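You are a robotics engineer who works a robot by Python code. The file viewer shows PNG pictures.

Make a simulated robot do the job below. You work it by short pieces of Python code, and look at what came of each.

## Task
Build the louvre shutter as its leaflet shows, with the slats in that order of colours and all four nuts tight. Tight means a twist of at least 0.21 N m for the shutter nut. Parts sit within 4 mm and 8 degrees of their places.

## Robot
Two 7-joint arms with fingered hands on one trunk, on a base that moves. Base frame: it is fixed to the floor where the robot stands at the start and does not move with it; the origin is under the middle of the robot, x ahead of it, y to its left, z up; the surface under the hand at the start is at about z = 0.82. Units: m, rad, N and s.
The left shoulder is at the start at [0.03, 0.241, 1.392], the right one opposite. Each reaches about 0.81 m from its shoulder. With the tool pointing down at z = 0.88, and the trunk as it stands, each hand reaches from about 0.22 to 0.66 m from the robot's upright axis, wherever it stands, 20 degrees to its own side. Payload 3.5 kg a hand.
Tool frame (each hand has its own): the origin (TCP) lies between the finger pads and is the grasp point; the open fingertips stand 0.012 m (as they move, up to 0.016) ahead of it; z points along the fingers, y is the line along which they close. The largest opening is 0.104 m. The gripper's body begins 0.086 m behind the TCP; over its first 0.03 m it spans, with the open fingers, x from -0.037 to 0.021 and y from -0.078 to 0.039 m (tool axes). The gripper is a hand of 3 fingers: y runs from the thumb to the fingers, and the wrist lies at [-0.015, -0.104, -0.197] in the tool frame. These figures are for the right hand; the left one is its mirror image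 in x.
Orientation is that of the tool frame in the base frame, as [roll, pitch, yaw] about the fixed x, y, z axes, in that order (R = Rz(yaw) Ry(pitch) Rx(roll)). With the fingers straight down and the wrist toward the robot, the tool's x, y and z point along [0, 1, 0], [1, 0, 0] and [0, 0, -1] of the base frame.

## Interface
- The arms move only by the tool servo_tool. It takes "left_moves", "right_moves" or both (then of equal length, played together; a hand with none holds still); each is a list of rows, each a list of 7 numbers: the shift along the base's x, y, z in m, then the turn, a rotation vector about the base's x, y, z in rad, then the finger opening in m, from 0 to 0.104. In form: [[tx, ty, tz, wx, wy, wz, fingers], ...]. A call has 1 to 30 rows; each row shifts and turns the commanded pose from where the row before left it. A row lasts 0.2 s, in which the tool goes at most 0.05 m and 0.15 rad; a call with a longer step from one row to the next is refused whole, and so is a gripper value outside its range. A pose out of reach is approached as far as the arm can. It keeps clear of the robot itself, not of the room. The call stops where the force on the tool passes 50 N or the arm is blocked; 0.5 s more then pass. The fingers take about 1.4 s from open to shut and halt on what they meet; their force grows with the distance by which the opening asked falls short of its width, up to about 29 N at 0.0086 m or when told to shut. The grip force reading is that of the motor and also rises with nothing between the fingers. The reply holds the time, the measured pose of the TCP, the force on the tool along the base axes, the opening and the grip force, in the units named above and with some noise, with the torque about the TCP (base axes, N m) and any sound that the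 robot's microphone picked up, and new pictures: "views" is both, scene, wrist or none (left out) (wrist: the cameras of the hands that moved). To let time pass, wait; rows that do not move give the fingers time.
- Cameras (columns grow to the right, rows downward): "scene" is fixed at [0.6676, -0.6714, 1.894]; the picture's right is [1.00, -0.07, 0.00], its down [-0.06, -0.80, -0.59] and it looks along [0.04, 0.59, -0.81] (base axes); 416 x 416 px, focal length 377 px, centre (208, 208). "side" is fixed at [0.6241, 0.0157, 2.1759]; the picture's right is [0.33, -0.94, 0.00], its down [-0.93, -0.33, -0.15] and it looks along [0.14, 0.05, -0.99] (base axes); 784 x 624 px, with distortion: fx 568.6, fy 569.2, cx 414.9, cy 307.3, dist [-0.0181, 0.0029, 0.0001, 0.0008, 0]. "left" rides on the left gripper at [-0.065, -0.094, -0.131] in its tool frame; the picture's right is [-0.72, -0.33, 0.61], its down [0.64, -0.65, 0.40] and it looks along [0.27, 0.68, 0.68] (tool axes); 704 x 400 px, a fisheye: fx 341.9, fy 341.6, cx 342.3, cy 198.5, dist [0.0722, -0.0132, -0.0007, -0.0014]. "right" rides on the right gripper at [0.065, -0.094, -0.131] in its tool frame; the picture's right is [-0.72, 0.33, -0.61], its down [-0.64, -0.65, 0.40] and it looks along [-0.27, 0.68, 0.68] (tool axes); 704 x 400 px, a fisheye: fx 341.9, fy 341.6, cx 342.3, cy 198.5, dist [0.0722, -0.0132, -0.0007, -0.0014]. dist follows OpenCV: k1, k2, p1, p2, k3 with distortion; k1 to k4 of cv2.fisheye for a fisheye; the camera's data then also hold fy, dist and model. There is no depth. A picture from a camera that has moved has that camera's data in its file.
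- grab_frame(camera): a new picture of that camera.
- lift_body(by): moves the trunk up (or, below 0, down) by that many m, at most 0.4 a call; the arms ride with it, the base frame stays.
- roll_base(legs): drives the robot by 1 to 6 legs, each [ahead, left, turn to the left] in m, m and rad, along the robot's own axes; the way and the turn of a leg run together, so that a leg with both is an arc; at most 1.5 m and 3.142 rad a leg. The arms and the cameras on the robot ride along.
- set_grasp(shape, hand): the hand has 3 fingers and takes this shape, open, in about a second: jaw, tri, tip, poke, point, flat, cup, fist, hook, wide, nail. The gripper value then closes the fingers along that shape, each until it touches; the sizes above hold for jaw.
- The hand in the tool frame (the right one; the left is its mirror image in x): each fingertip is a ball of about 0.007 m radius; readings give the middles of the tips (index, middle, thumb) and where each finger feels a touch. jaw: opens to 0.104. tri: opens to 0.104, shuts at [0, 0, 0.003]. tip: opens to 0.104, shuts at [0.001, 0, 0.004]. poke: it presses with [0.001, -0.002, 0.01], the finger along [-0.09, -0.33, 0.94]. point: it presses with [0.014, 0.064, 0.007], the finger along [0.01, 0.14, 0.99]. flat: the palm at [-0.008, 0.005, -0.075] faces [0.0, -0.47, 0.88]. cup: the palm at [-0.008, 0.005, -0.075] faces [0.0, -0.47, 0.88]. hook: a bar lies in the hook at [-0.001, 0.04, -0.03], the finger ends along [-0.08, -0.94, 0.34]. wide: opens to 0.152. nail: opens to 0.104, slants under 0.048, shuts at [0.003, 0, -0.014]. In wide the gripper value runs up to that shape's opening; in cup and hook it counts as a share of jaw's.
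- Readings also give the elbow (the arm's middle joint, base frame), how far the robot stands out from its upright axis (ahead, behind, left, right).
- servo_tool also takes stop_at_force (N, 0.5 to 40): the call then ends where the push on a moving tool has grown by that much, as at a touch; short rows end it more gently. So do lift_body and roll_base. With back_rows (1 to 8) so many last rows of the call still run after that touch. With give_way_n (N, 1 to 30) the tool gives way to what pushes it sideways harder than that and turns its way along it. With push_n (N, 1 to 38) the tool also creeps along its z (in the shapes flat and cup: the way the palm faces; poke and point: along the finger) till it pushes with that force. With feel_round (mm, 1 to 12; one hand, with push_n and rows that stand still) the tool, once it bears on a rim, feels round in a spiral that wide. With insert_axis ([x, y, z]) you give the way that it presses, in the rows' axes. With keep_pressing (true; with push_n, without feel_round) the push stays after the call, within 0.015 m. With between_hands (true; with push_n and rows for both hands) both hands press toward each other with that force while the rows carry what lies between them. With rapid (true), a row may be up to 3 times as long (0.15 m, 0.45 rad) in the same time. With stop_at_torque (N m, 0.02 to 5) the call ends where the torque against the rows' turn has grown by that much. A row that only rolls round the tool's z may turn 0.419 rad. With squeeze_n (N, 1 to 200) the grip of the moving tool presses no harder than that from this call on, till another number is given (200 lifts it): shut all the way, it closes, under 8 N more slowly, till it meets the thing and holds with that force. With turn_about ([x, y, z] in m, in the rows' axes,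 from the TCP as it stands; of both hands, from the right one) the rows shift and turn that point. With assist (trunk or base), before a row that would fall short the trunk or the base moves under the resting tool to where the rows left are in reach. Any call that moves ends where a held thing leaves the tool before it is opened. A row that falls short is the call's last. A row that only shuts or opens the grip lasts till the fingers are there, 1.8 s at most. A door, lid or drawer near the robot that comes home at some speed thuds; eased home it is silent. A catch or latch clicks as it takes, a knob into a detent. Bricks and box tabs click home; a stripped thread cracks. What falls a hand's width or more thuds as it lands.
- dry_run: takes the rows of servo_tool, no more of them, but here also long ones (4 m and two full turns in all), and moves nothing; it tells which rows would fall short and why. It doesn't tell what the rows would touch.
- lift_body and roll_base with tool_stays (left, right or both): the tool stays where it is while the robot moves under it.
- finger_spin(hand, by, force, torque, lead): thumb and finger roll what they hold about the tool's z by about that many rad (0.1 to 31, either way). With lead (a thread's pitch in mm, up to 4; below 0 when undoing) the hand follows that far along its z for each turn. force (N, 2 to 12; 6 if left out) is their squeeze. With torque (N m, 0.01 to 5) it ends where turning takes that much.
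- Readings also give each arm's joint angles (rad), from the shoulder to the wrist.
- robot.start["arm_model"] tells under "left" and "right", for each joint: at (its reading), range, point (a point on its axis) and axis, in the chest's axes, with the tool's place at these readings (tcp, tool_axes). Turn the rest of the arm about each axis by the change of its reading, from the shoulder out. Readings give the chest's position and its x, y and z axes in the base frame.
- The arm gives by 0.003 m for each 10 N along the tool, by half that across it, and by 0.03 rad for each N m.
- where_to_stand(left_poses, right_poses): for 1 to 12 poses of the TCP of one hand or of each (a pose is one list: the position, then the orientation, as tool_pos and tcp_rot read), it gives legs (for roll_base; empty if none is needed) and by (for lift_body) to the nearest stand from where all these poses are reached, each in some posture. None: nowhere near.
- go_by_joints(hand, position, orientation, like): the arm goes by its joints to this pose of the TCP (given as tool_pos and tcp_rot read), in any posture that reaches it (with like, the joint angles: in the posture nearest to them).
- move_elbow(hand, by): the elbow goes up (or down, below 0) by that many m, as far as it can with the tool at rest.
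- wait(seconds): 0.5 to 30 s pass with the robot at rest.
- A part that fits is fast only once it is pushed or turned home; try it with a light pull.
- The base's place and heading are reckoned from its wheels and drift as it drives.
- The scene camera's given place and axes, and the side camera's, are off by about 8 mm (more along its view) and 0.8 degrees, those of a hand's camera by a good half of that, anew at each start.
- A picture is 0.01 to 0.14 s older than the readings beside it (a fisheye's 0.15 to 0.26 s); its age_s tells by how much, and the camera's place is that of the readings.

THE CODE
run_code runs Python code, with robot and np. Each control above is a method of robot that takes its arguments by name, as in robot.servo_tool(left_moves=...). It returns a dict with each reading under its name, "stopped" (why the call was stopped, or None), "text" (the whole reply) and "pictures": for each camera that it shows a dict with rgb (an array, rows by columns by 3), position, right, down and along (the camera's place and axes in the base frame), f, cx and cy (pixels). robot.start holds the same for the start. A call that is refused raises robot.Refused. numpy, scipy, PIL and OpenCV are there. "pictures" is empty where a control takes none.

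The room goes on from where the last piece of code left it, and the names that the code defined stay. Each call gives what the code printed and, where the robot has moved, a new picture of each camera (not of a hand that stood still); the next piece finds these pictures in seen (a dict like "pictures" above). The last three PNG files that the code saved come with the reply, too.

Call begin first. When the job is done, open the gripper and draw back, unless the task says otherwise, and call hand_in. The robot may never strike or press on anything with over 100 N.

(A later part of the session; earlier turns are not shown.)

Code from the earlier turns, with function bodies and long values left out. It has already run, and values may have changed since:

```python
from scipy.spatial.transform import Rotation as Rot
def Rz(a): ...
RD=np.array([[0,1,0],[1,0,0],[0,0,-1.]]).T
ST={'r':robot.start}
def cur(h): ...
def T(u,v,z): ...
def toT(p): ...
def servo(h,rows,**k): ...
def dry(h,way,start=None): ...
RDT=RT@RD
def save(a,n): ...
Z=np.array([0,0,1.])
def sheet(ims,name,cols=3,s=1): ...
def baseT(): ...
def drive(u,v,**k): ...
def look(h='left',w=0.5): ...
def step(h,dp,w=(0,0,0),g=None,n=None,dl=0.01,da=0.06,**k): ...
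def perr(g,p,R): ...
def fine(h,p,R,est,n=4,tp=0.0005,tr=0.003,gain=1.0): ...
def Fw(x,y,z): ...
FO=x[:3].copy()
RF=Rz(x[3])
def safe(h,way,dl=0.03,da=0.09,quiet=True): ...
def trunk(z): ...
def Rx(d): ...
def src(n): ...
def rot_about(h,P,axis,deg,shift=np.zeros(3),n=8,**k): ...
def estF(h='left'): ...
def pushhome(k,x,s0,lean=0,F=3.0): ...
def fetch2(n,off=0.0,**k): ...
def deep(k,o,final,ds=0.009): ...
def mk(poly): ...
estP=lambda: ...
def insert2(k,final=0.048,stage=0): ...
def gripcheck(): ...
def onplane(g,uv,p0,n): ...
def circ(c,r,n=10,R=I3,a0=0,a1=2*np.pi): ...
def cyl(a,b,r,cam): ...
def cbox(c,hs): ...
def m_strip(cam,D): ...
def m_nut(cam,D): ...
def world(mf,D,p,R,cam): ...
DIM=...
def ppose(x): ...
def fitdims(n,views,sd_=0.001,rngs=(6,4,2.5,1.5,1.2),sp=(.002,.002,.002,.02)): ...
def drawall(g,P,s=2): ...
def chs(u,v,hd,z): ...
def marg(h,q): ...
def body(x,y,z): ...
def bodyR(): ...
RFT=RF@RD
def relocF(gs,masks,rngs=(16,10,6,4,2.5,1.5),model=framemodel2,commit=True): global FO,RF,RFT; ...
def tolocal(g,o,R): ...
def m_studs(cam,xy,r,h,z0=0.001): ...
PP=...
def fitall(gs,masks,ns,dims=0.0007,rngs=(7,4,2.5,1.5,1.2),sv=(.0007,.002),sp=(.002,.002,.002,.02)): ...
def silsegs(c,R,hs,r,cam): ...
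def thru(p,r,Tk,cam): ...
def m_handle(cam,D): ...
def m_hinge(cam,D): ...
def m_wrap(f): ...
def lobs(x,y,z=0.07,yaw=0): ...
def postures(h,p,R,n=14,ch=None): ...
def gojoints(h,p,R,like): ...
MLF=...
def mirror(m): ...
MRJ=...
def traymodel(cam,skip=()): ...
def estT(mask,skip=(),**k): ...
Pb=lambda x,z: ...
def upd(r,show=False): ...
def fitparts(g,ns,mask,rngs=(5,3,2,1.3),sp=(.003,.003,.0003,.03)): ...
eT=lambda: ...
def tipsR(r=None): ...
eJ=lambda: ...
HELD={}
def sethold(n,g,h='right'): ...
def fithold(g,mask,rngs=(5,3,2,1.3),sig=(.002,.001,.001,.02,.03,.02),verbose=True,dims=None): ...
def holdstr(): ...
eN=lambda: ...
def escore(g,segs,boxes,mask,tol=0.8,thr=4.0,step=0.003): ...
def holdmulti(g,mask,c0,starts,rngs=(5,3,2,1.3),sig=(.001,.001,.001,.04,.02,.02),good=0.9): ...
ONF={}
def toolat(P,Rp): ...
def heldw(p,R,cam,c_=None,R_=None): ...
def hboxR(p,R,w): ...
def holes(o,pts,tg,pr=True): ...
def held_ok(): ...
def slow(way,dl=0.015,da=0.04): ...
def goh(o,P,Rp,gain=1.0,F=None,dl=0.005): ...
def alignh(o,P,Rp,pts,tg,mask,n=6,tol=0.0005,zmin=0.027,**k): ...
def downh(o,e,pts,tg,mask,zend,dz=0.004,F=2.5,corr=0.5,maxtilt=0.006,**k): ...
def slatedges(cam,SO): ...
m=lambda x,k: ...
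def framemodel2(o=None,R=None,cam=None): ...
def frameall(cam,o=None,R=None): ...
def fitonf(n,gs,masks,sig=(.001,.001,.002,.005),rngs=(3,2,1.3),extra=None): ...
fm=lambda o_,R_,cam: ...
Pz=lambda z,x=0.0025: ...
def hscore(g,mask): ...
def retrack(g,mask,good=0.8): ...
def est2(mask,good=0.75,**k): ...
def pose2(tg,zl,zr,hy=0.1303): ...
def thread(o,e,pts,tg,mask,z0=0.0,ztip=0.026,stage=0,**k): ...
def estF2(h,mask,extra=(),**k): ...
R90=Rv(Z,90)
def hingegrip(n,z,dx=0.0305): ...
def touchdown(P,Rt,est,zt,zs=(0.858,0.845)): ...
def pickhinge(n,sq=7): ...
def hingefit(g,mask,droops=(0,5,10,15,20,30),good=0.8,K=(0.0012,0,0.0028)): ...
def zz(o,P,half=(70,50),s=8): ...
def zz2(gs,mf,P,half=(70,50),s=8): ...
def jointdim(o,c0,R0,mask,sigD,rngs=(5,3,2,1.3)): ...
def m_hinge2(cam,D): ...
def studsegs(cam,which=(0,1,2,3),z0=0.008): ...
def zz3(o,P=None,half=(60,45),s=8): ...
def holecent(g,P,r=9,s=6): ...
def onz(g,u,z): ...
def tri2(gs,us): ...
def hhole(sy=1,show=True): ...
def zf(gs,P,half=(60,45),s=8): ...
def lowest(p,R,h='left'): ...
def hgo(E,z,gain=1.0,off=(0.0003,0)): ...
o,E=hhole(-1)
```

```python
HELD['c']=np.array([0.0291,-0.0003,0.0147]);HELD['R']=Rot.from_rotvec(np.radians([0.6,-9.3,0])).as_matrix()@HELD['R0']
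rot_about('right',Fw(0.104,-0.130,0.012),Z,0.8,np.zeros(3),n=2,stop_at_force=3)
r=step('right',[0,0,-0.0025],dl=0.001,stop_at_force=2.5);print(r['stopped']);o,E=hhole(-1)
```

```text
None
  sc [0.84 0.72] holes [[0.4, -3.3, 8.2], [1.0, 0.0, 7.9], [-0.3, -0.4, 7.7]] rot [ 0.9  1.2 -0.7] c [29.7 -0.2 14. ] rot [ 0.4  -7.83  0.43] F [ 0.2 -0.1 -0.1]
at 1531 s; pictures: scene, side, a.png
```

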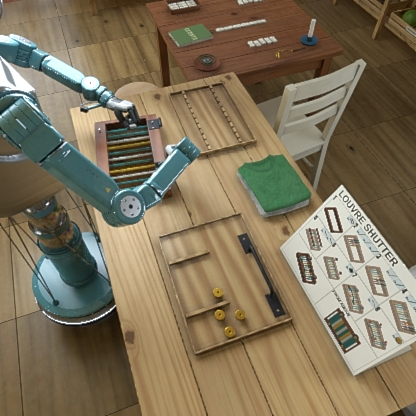

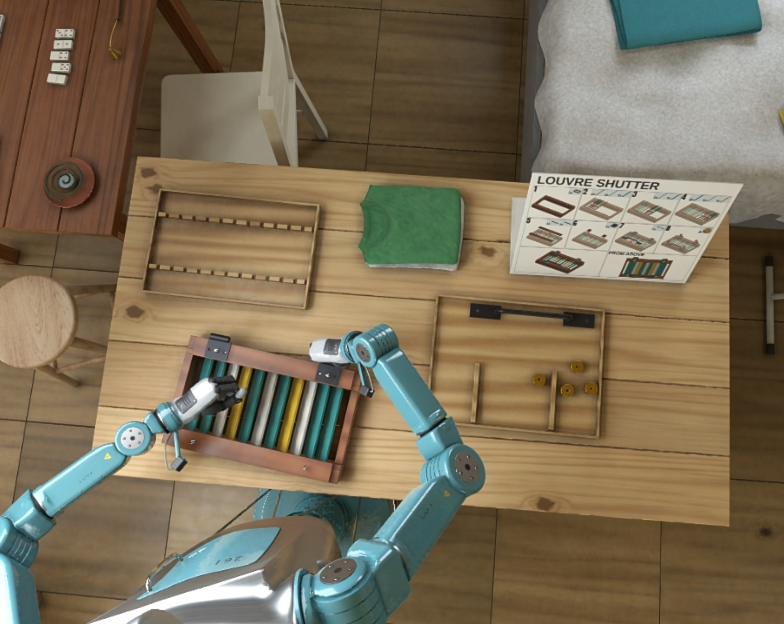

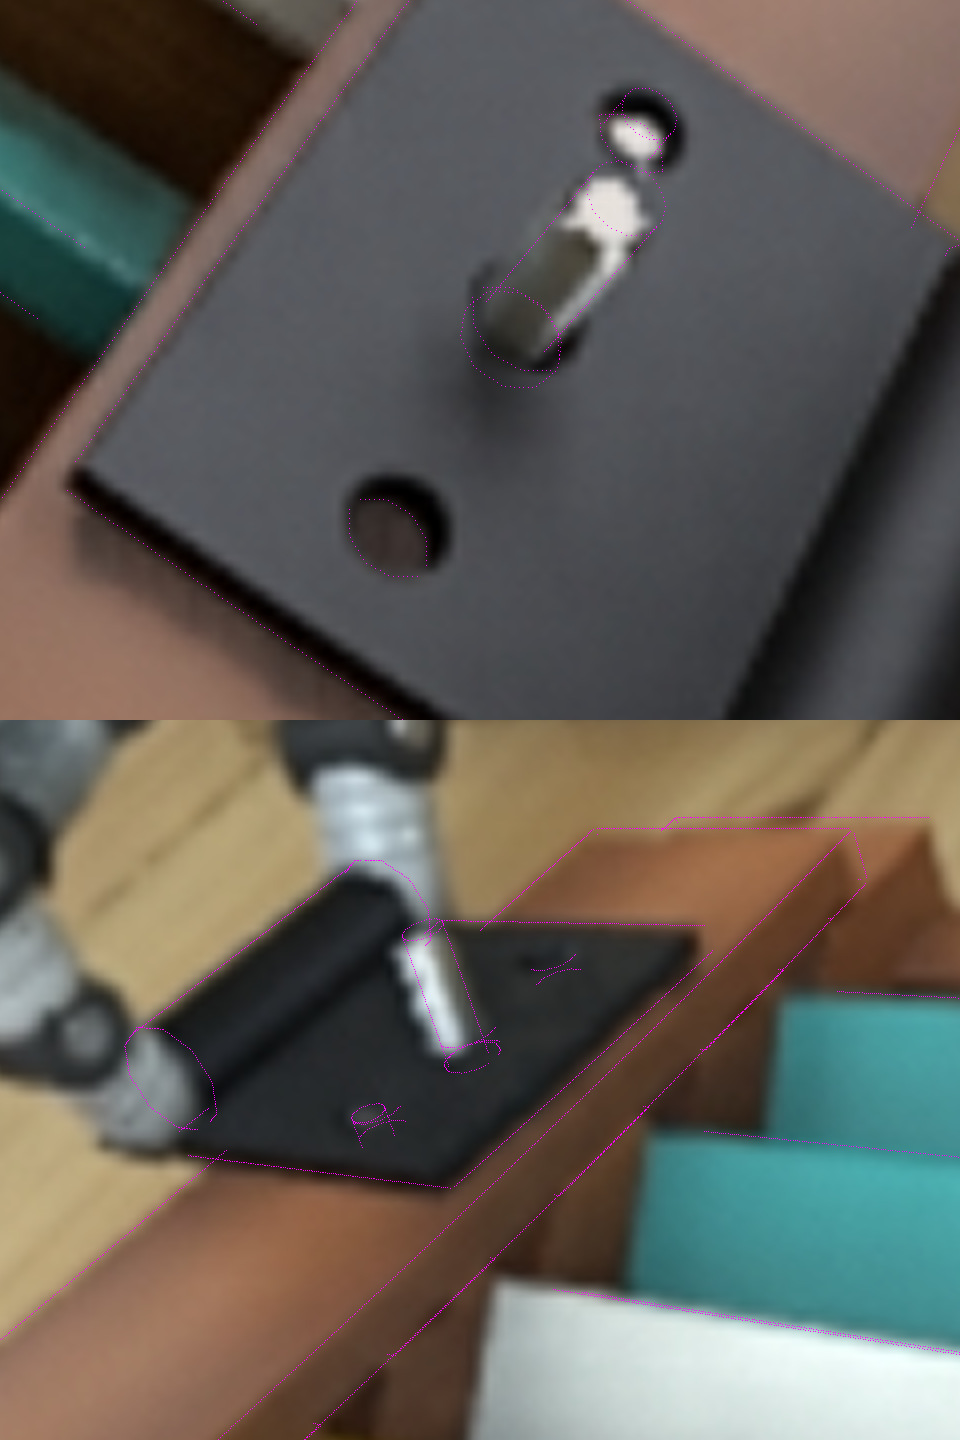

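```python
r=servo('right',[[0,0,0,0,0,0,0.046]]*2)
r=servo('right',[[0,0,0,0,0,0,0.056]]*2);print(tipsR())
step('right',RF@np.array([0.004,0,0.03]),dl=0.005,stop_at_force=3)
ONF['H2']=(0.1036,-0.1305,0.008,0.0)
g=estF2('right',MRJ);gl=estF2('left',MLF)
ims=fitonf('H2',[g,gl],[MRJ,MLF],sig=(.001,.001,.002,.03));HELD.clear()
save(zf([g,gl],Fw(0.11,-0.13,0.012)),'a.png');print(PP,DIM['HA']);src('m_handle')
```

```text
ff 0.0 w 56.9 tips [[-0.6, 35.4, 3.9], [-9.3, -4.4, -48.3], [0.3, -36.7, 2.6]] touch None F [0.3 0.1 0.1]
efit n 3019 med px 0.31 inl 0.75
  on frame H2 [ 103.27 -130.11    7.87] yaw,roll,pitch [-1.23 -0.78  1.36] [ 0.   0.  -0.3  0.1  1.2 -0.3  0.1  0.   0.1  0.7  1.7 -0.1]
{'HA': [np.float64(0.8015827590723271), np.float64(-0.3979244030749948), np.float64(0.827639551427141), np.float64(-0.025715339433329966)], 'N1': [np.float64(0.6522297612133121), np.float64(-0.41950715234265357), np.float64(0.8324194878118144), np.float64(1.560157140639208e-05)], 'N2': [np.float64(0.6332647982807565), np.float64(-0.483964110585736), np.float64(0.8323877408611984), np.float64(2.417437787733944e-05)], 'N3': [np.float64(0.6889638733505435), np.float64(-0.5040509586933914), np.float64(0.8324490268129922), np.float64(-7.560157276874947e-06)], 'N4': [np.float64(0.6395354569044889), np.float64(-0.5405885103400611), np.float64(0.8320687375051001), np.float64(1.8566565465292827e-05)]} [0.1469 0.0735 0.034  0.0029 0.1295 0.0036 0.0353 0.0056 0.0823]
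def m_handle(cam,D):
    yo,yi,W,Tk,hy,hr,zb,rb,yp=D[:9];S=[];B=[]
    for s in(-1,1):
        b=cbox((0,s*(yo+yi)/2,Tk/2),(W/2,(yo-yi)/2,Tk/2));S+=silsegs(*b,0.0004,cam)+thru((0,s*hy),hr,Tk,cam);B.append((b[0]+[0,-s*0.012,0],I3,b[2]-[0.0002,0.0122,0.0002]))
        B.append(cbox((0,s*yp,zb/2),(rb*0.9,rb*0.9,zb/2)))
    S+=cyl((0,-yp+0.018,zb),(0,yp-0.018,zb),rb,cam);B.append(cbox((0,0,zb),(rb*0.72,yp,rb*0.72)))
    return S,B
at 1537 s; pictures: scene, right, side, a.png
```

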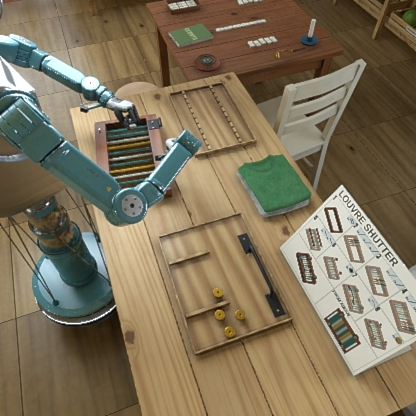

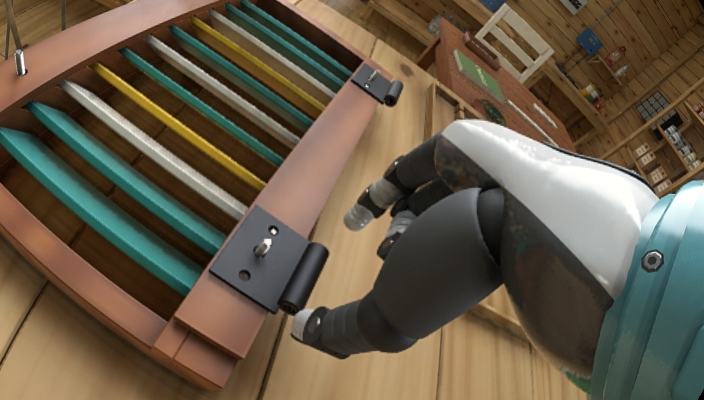

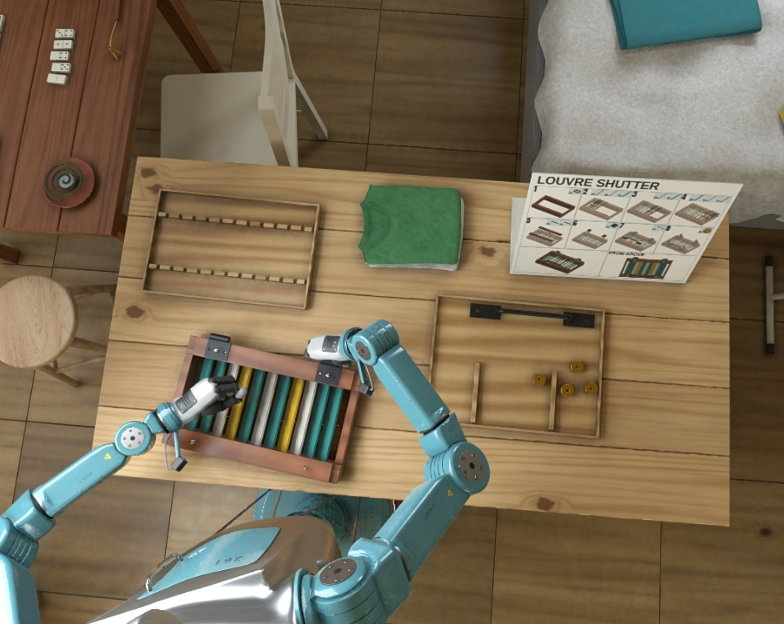

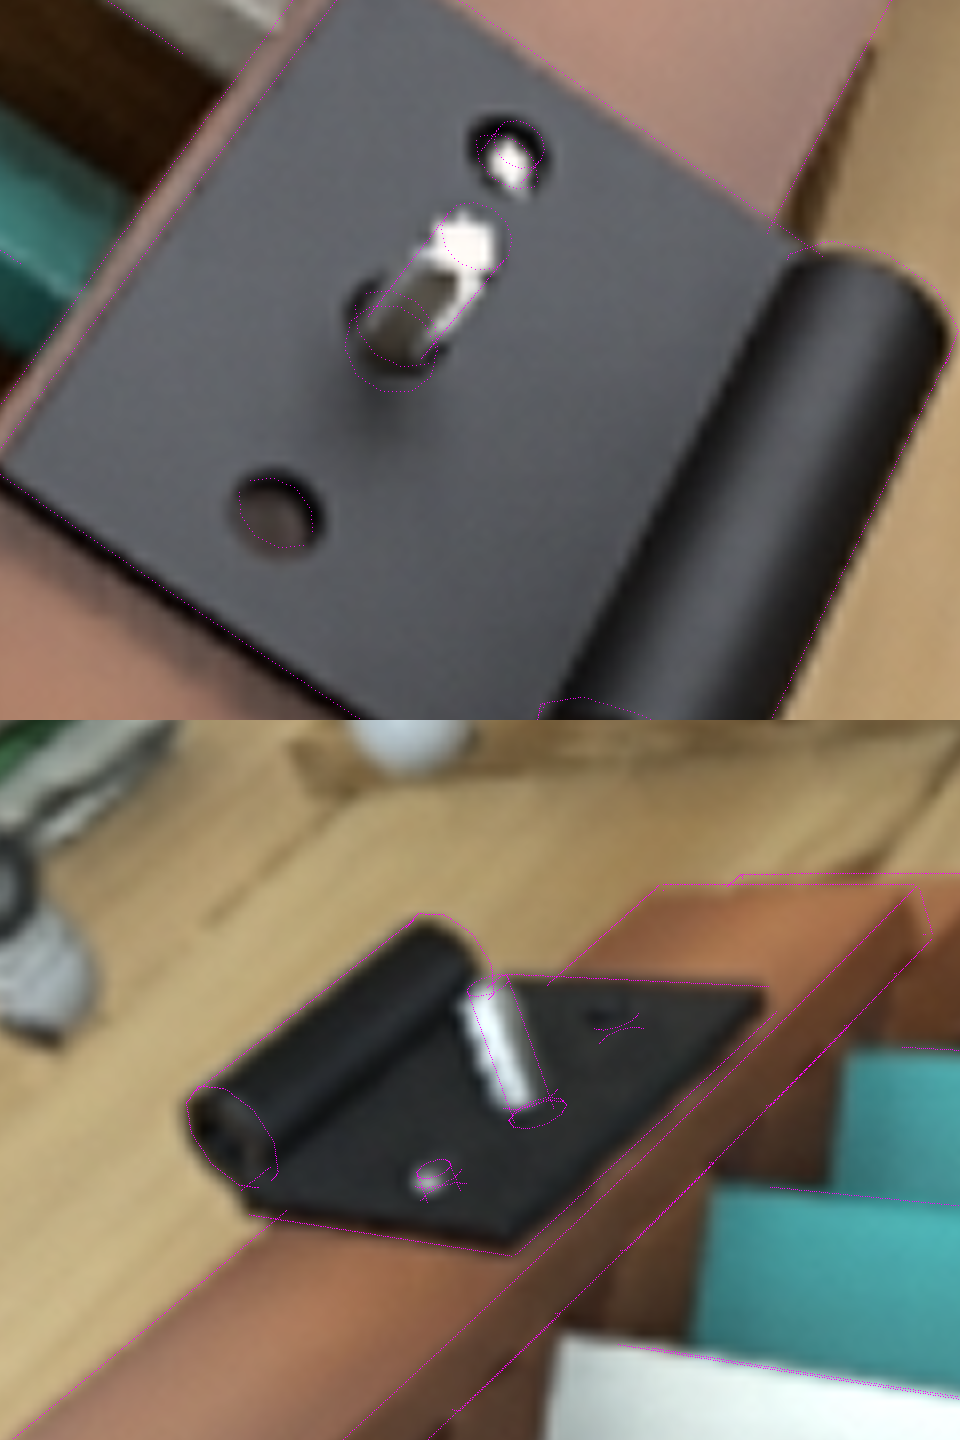

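```python
safe('left',[lobs(0.04,0.03,0.12),lobs(0.02,0.28,0.12)],dl=0.025)
pH,RH=ppose(PP['HA']);Pg=pH+Z*0.0388;Rg=RH@RD
way=[(Fw(0.135,-0.13,0.10),R90@RFT),(T(0.66,-0.12,0.98),Rz(np.radians(45))@RDT),(T(0.74,-0.33,0.97),Rg),(Pg+Z*0.06,Rg),(Pg,Rg)]
print(dry('right',way));print(baseT(),ST['r']['chest position'])
print(robot.where_to_stand(right_poses=[list(Pg)+list(Rot.from_matrix(Rg).as_euler('xyz')),list(Pg+Z*0.08)+list(Rot.from_matrix(Rg).as_euler('xyz'))])['text'])
```

```text
every row is in reach
right fingertips at the last pose, as now bent (base frame): [[0.911, -0.168, 0.863], [0.875, -0.186, 0.916], [0.841, -0.184, 0.865]]
[ 0.1738  0.1441 21.2109] [0.1507, 0.1969, 1.3119]
legs: [[-0.075, -0.15, 0.0]]
by: -0.1
at 1540 s; pictures: scene, left, side
```

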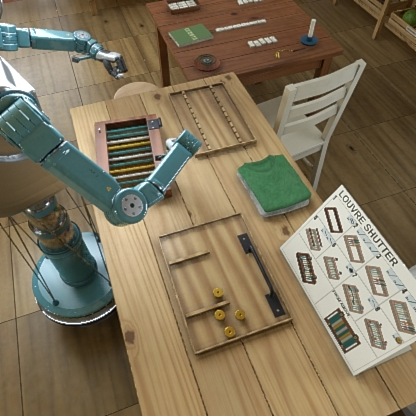

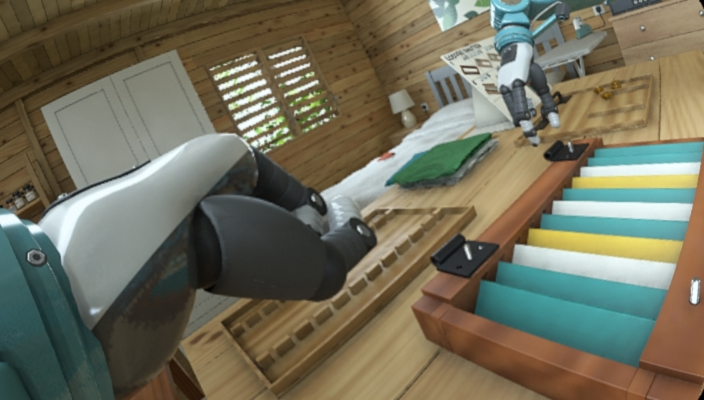

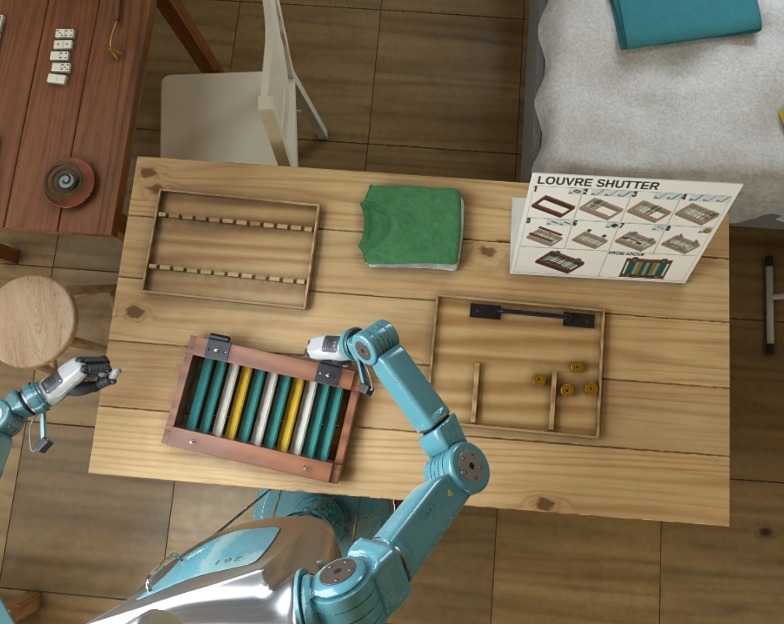

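```python
safe('right',way[:2])
upd(robot.set_grasp(shape='jaw',hand='right'));servo('right',[[0,0,0,0,0,0,0.045]])
safe('right',way[2:4]);print(np.round(ST['r']['right_joint angles'],2),ST['r']['chest position'])
g=estT(MRJ);im=fitparts(g,['HA'],MRJ);save(im,'a.png');print(toT(g['p']))
```

```text
[ 0.19  1.08  0.13  0.83  1.27 -0.83 -0.41] [0.1521, 0.1967, 1.3129]
efit n 166 med px 0.11 inl 0.98
   HA [ 801.6 -397.9  827.6] -1.48 moved [0. 0. 0.]
[ 0.8001 -0.3954  0.9277]
at 1549 s; pictures: scene, right, side, a.png
```

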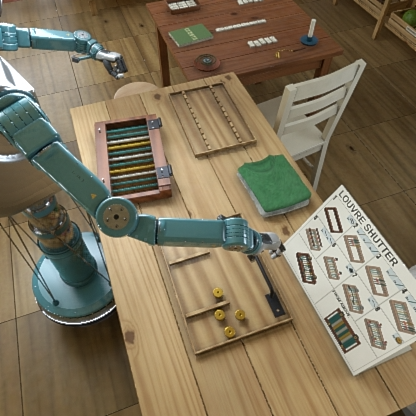

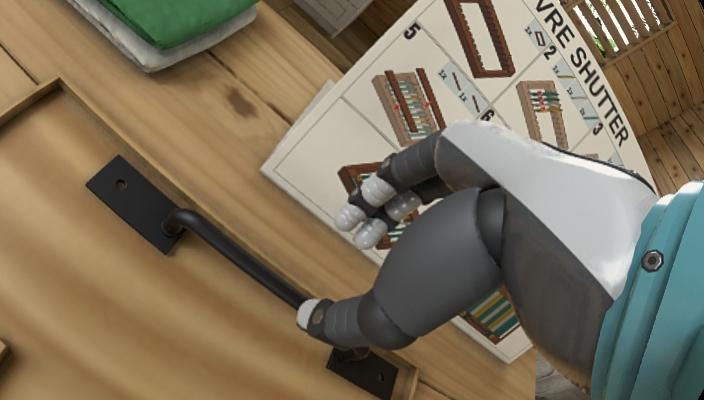

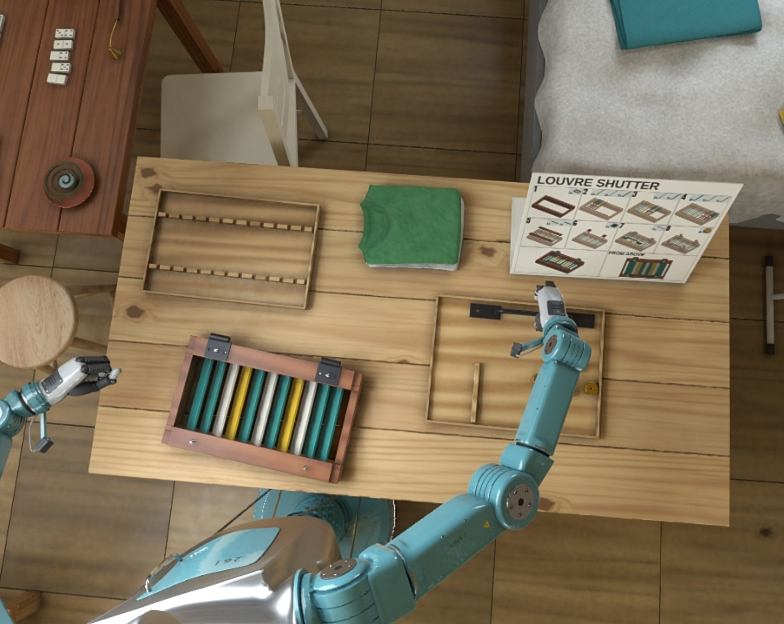

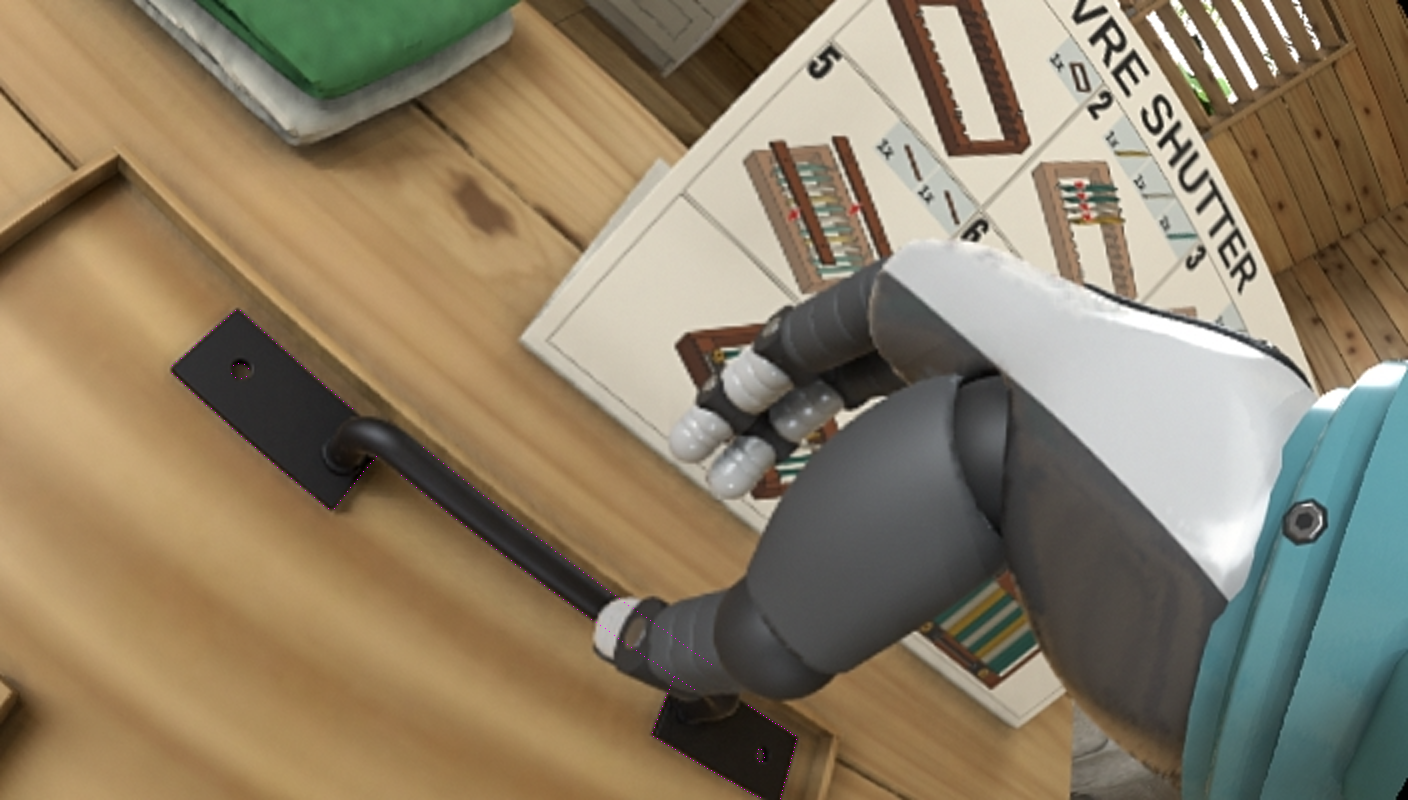

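```python
pH,RH=ppose(PP['HA']);Rg=RH@RD;Pg=pH+Z*0.0380
g=fine('right',Pg+Z*0.02,Rg,eJ,n=2,tp=0.001,tr=0.008)
g=fine('right',Pg,Rg,eJ,n=4,tp=0.0007,tr=0.008);print(np.round(ST['r']['right_joint angles'],2))
r=servo('right',[[0,0,0,0,0,0,0.022],[0,0,0,0,0,0,0.022]]);g=eJ();print(tipsR(),(toT(perr(g,Pg,Rg)[0])*1000).round(1))
r=servo('right',[[0,0,0,0,0,0,0.0]]*3,squeeze_n=7);g=look('right');print(tipsR())
save(g['rgb'],'a.png')
```

```text
fine 0 [  1.54  -2.4  -42.33] [-0.9  1.4  1.1] dx [-0.   2.2 -0.6  1.4 -0.9  0.4]
  fine 1 [-1.04 -1.02  1.  ] [-1.8  1.7  0.8] dx [-0.4  1.8 -0.9  2.  -1.1  0.2]
  fine 2 [ 0.43 -0.23 -0.27] [-0.6  2.3  1.2] dx [ 0.3  1.9 -1.3  1.2 -1.4  0.3]
  fine 0 [  0.36  -0.31 -20.31] [-0.7  2.7  1.2] dx [ 0.3  1.8 -1.2  1.2 -1.2  0.3]
  fine 1 [ 0.31  0.99 -0.  ] [ 0.9 -4.5 -4.7] dx [-0.2  2.4 -1.   1.1 -0.6  1. ]
  fine 2 [0.19 0.3  0.29] [ 1.1 -5.2 -4.5] dx [-0.6  1.7 -1.4  2.   0.2  0.4]
[ 0.52  0.94  0.07  0.38  1.28 -0.75 -0.8 ]
ff 0.0 w 22.4 tips [[6.5, 17.7, 3.6], [-11.1, 17.3, 3.9], [-0.3, -19.6, 3.4]] touch None F [ 0.3 -0.2  0.1] [0.1 0.1 0.1]
ff 7.0 w 8.4 tips [[5.8, 11.5, 3.7], [-10.5, 10.6, 4.0], [-0.1, -10.9, 3.2]] touch [[5.9, 5.2, 4.1], [-11.2, 5.7, 4.3], [-0.2, -6.0, 3.9]] F [ 0.1  0.2 -0. ]
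at 1560 s; pictures: scene, right, side, a.png
```

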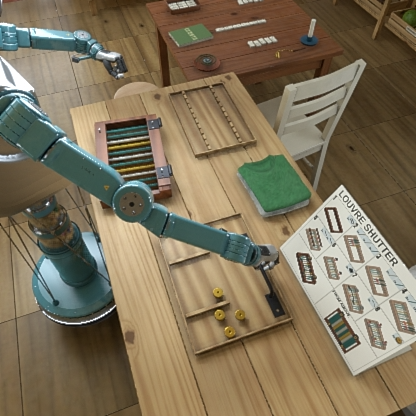

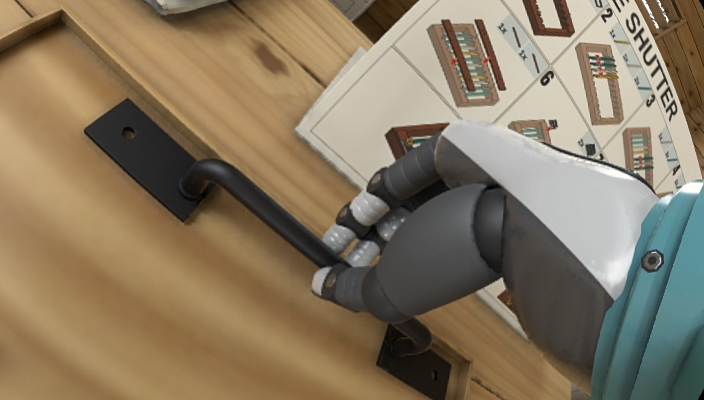

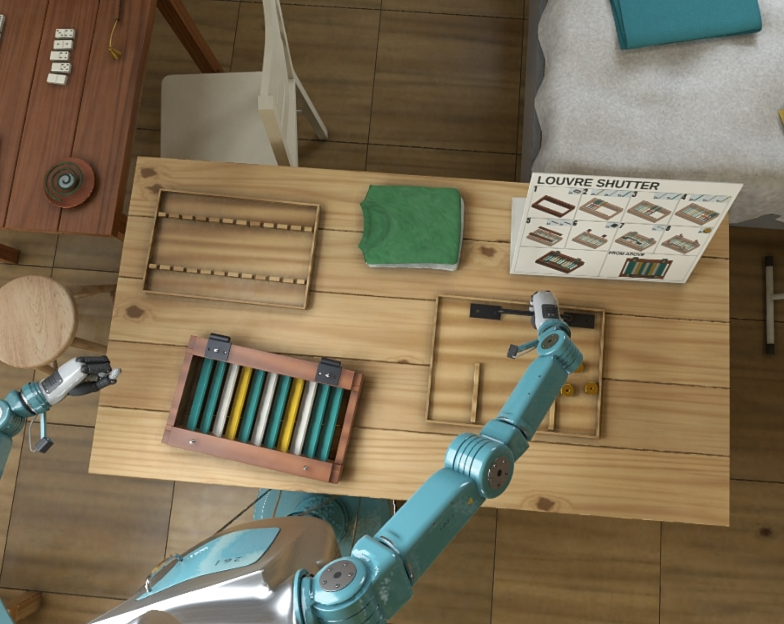

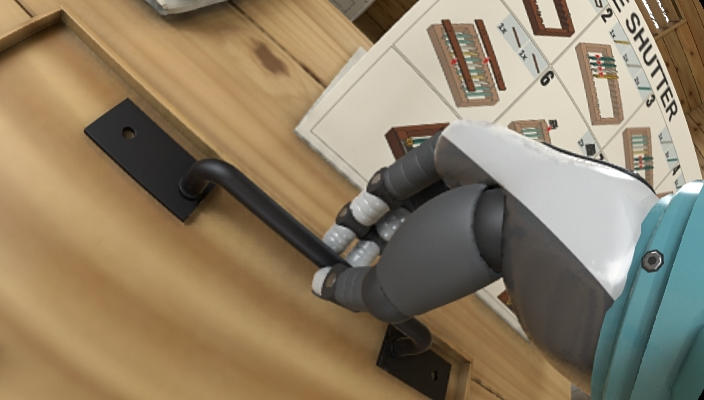

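```python
r=servo('right',[[0,0,0,0,0,0,0.0]]*3,squeeze_n=14);g=look('right');print(tipsR())
fitparts(g,['HA'],MRJ);HELD.clear();sethold('HA',g);print(holdstr())
for dz in (0.008,0.02):
    r=step('right',[0,0,dz],dl=0.002)
    g=look('right',1.0);print(tipsR());held_ok()
    s,im=holdmulti(g,MRJ,HELD['c'],[tuple(np.degrees(Rot.from_matrix(HELD['R']@RD.T).as_rotvec()))]+[(a,b,0) for a in (0,-2,2) for b in (0,-2,2,-4,4)],good=0.8)
save(im,'a.png')
```

```text
ff 14.1 w 7.8 tips [[6.2, 10.7, 3.5], [-10.5, 10.6, 4.0], [-0.1, -10.9, 3.2]] touch [[6.0, 6.1, 3.7], [-11.6, 5.5, 5.1], [0.1, -5.4, 3.7]] F [ 0.7 -0.1 -0.1]
efit n 159 med px 0.11 inl 0.94
   HA [ 801.4 -399.7  827.8] -1.64 moved [-0.2 -1.8  0.2]
c [ 0.3 -0.4 39.3] rot [-0.32  0.19  0.43]
ff 14.2 w 7.8 tips [[6.2, 10.7, 3.5], [-10.5, 10.6, 4.0], [1.2, -10.5, 3.2]] touch [[6.0, 6.4, 4.8], [-10.2, 5.7, 4.3], [0.9, -5.7, 3.7]] F [-0.2  0.  -2.2]
  held 0.81 c [ 0.6 -1.  38.4] rot [0.77 0.09 1.95]
ff 13.9 w 7.2 tips [[6.2, 10.7, 3.5], [-10.5, 10.6, 4.0], [1.2, -10.5, 3.2]] touch [[5.9, 6.3, 3.2], [-10.4, 6.7, 5.5], [-0.7, -6.3, 4.1]] F [-0.1 -0.2 -1.7]
  held 0.83 c [ 0.2 -0.9 38.6] rot [ 0.36 -0.05  2.19]
at 1567 s; pictures: scene, right, side, a.png
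```

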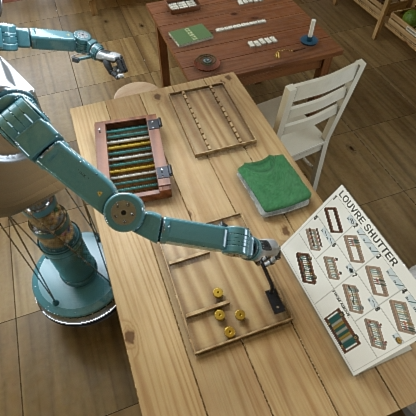

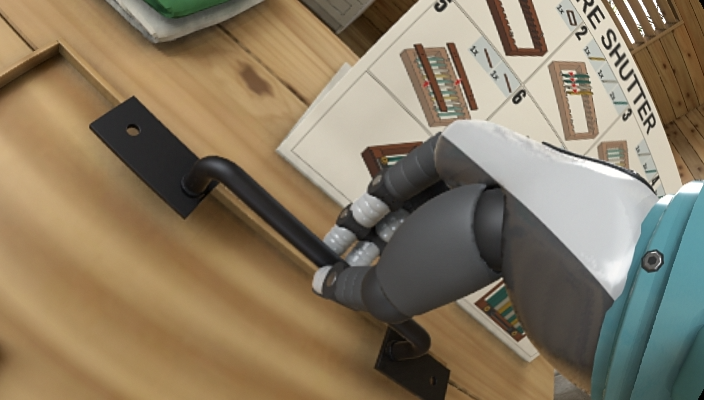

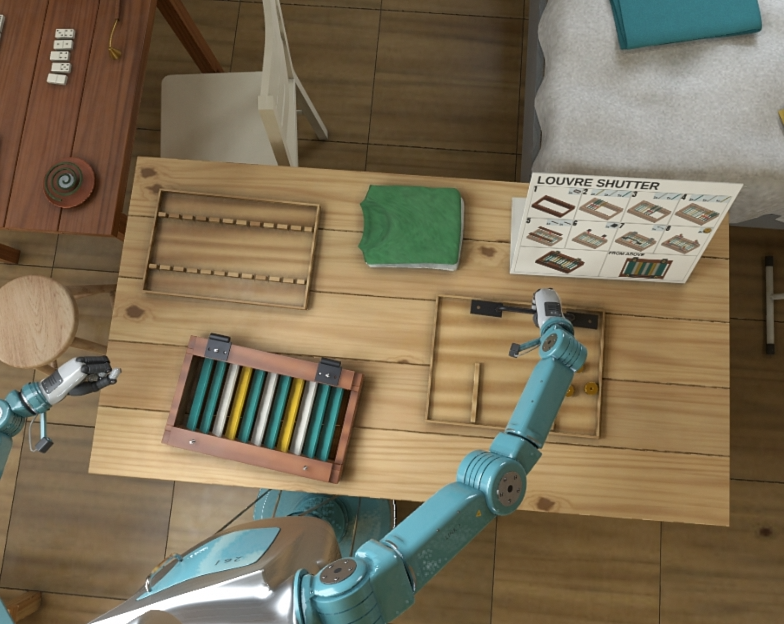

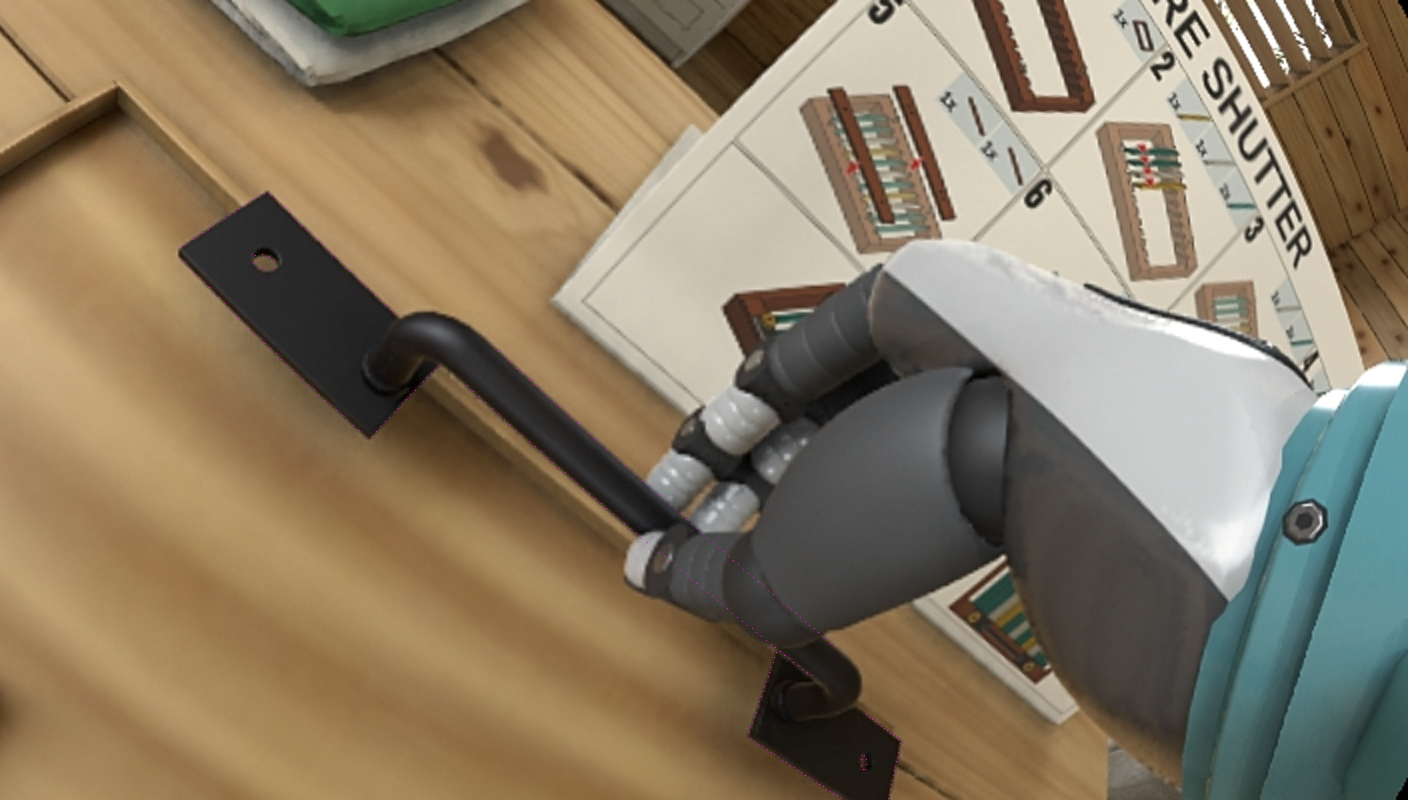

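```python
PP.pop('HA',None);HELD['cgood']=HELD['c'].copy()
slow([(T(0.79,-0.39,0.93),RDT),(T(0.70,-0.22,0.95),RDT),(T(0.64,-0.03,0.965),RFT)],dl=0.012,da=0.03)
g=look('right');s=retrack(g,MRJ);print(tipsR())
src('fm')
```

```text
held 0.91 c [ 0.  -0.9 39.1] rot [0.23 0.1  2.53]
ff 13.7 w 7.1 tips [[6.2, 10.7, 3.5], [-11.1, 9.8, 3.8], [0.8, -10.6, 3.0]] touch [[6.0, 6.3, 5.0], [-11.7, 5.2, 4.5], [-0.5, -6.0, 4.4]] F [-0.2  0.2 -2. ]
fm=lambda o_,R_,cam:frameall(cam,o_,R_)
at 1576 s; pictures: scene, right, side
```

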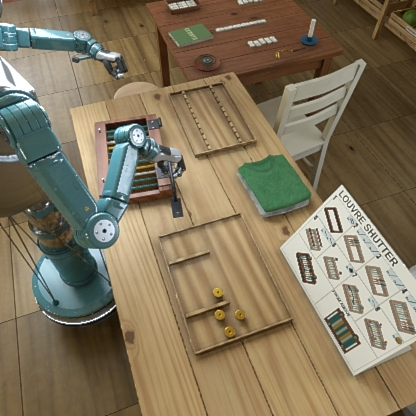

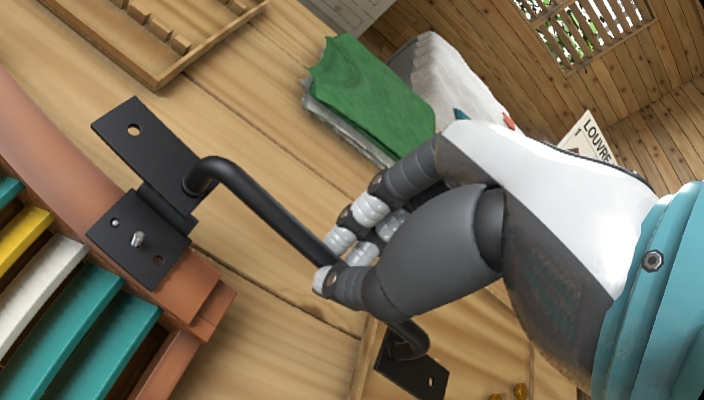

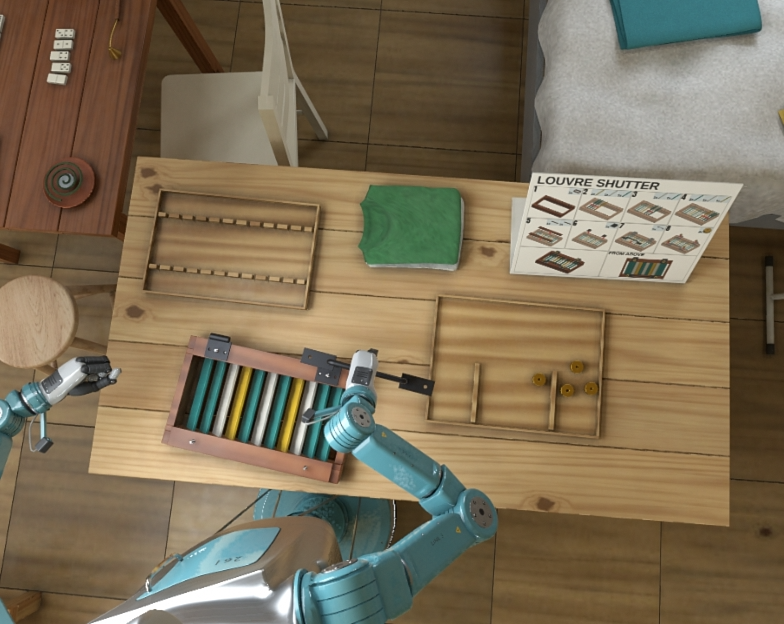

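```python
trunk(1.34);held_ok();drive(0.06,0.17);held_ok();print(tipsR(),toT(cur('right')[0]),toT(cur('left')[0]))
p,R=toolat(Fw(-0.1036,0,0.045),RF);p2,_=toolat(Fw(-0.1036,0,0.008),RF)
print(dry('right',[(p+Z*0.04,R),(p,R),(p2,R)]));print(dry('left',[lobs(-0.10,0.28,0.075)]))
```

```text
chest [0.1474, 0.1951, 1.3395]
base [ 0.0649  0.1661 21.2109]
ff 14.1 w 7.1 tips [[6.0, 9.5, 4.3], [-11.1, 9.8, 3.8], [0.8, -11.8, 3.0]] touch [[5.5, 5.8, 5.2], [-11.3, 4.7, 5.8], [-0.4, -6.0, 4.7]] F [ 0.3  0.7 -1.8] [ 0.5254 -0.0089  0.9914] [0.4939 0.5044 1.014 ]
every row is in reach
right fingertips at the last pose, as now bent (base frame): [[0.379, 0.339, 0.909], [0.382, 0.322, 0.909], [0.359, 0.33, 0.91]]
every row is in reach
left fingertips at the last pose, as now bent (base frame): [[0.312, 0.635, 0.986], [0.318, 0.649, 0.98], [0.339, 0.598, 0.973]]
at 1579 s; pictures: scene, right, left, side
```

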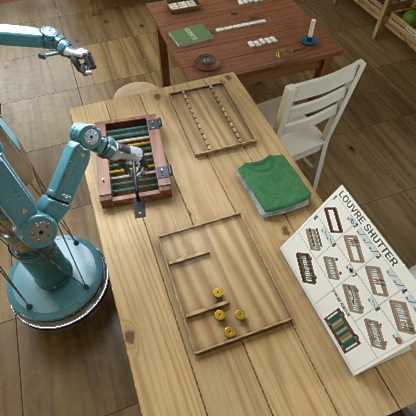

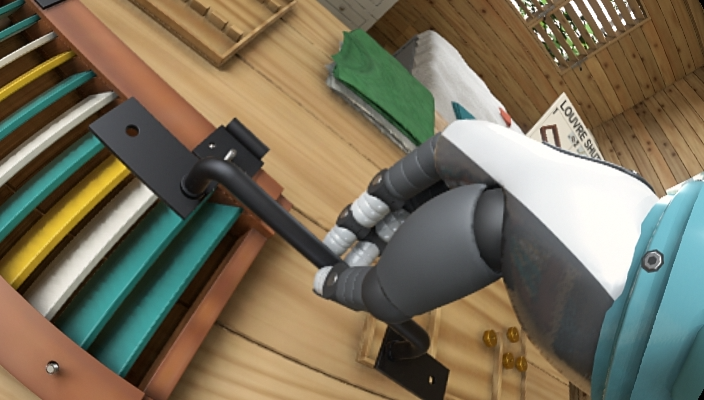

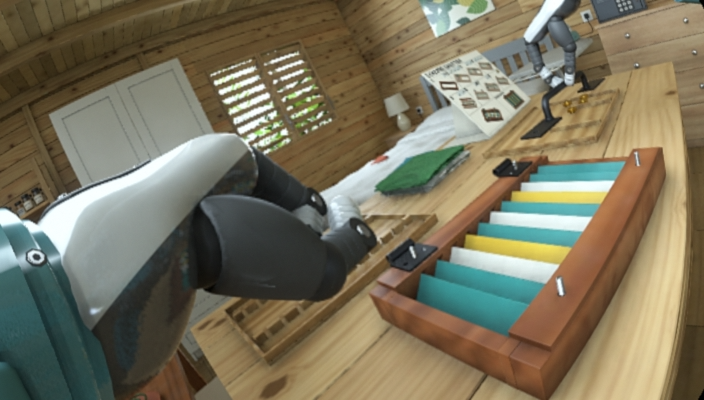

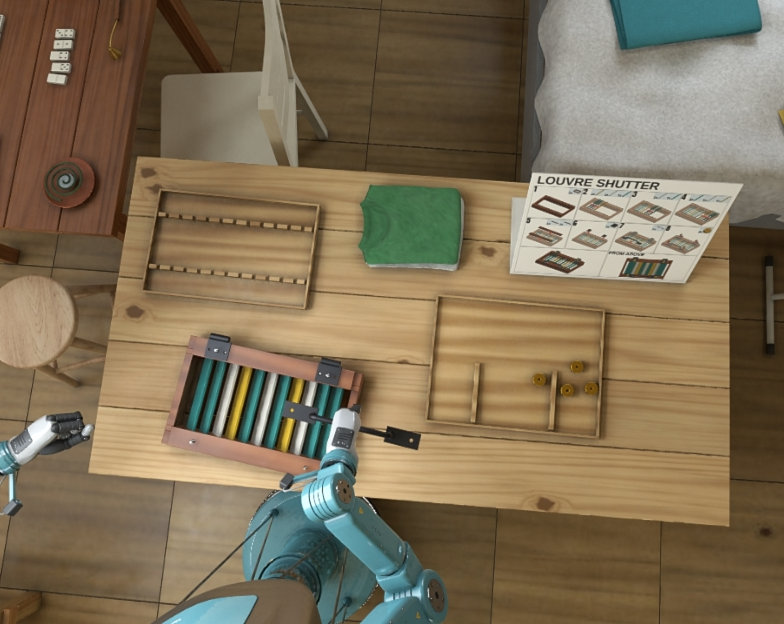

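```python
FO0,RF0=FO.copy(),RF.copy()
safe('left',[lobs(-0.10,0.28,0.08)],dl=0.02)
p,R=toolat(Fw(-0.09,0,0.06),RF);slow([(p,R)],dl=0.012,da=0.03)
g=look('right');gl=look('left');retrack(g,MRJ)
def fmh(o_,R_,cam):
    S,B=frameall(cam,o_,R_);return S,B+heldw(g['p'],g['R'],cam)[1]
ims=relocF([g,gl],[MRJ,MLF],model=fmh);print(tipsR())
TGN=[(-0.1036,0.1302),(-0.1036,-0.1302)];HPH=[(0,0.1298,0),(0,-0.1298,0)]
o=est2(MRJ);e=holes(o,HPH,TGN);sheet(o['ims'],'a.png',1)
```

```text
STOPPED: stopped in row 21 (right hand): the held thing left the tool; the commanded pose is now the measured one
Traceback (most recent call last):
  File "code201", line 3, in <module>
    p,R=toolat(Fw(-0.09,0,0.06),RF);slow([(p,R)],dl=0.012,da=0.03)
                                    ~~~~^^^^^^^^^^^^^^^^^^^^^^^^^^
  File "code147", line 38, in slow
    if r['stopped']: raise RuntimeError(r['stopped'])
                     ^^^^^^^^^^^^^^^^^^^^^^^^^^^^^^^^
RuntimeError: stopped in row 21 (right hand): the held thing left the tool; the commanded pose is now the measured one
at 1585 s; pictures: scene, right, left, side
```

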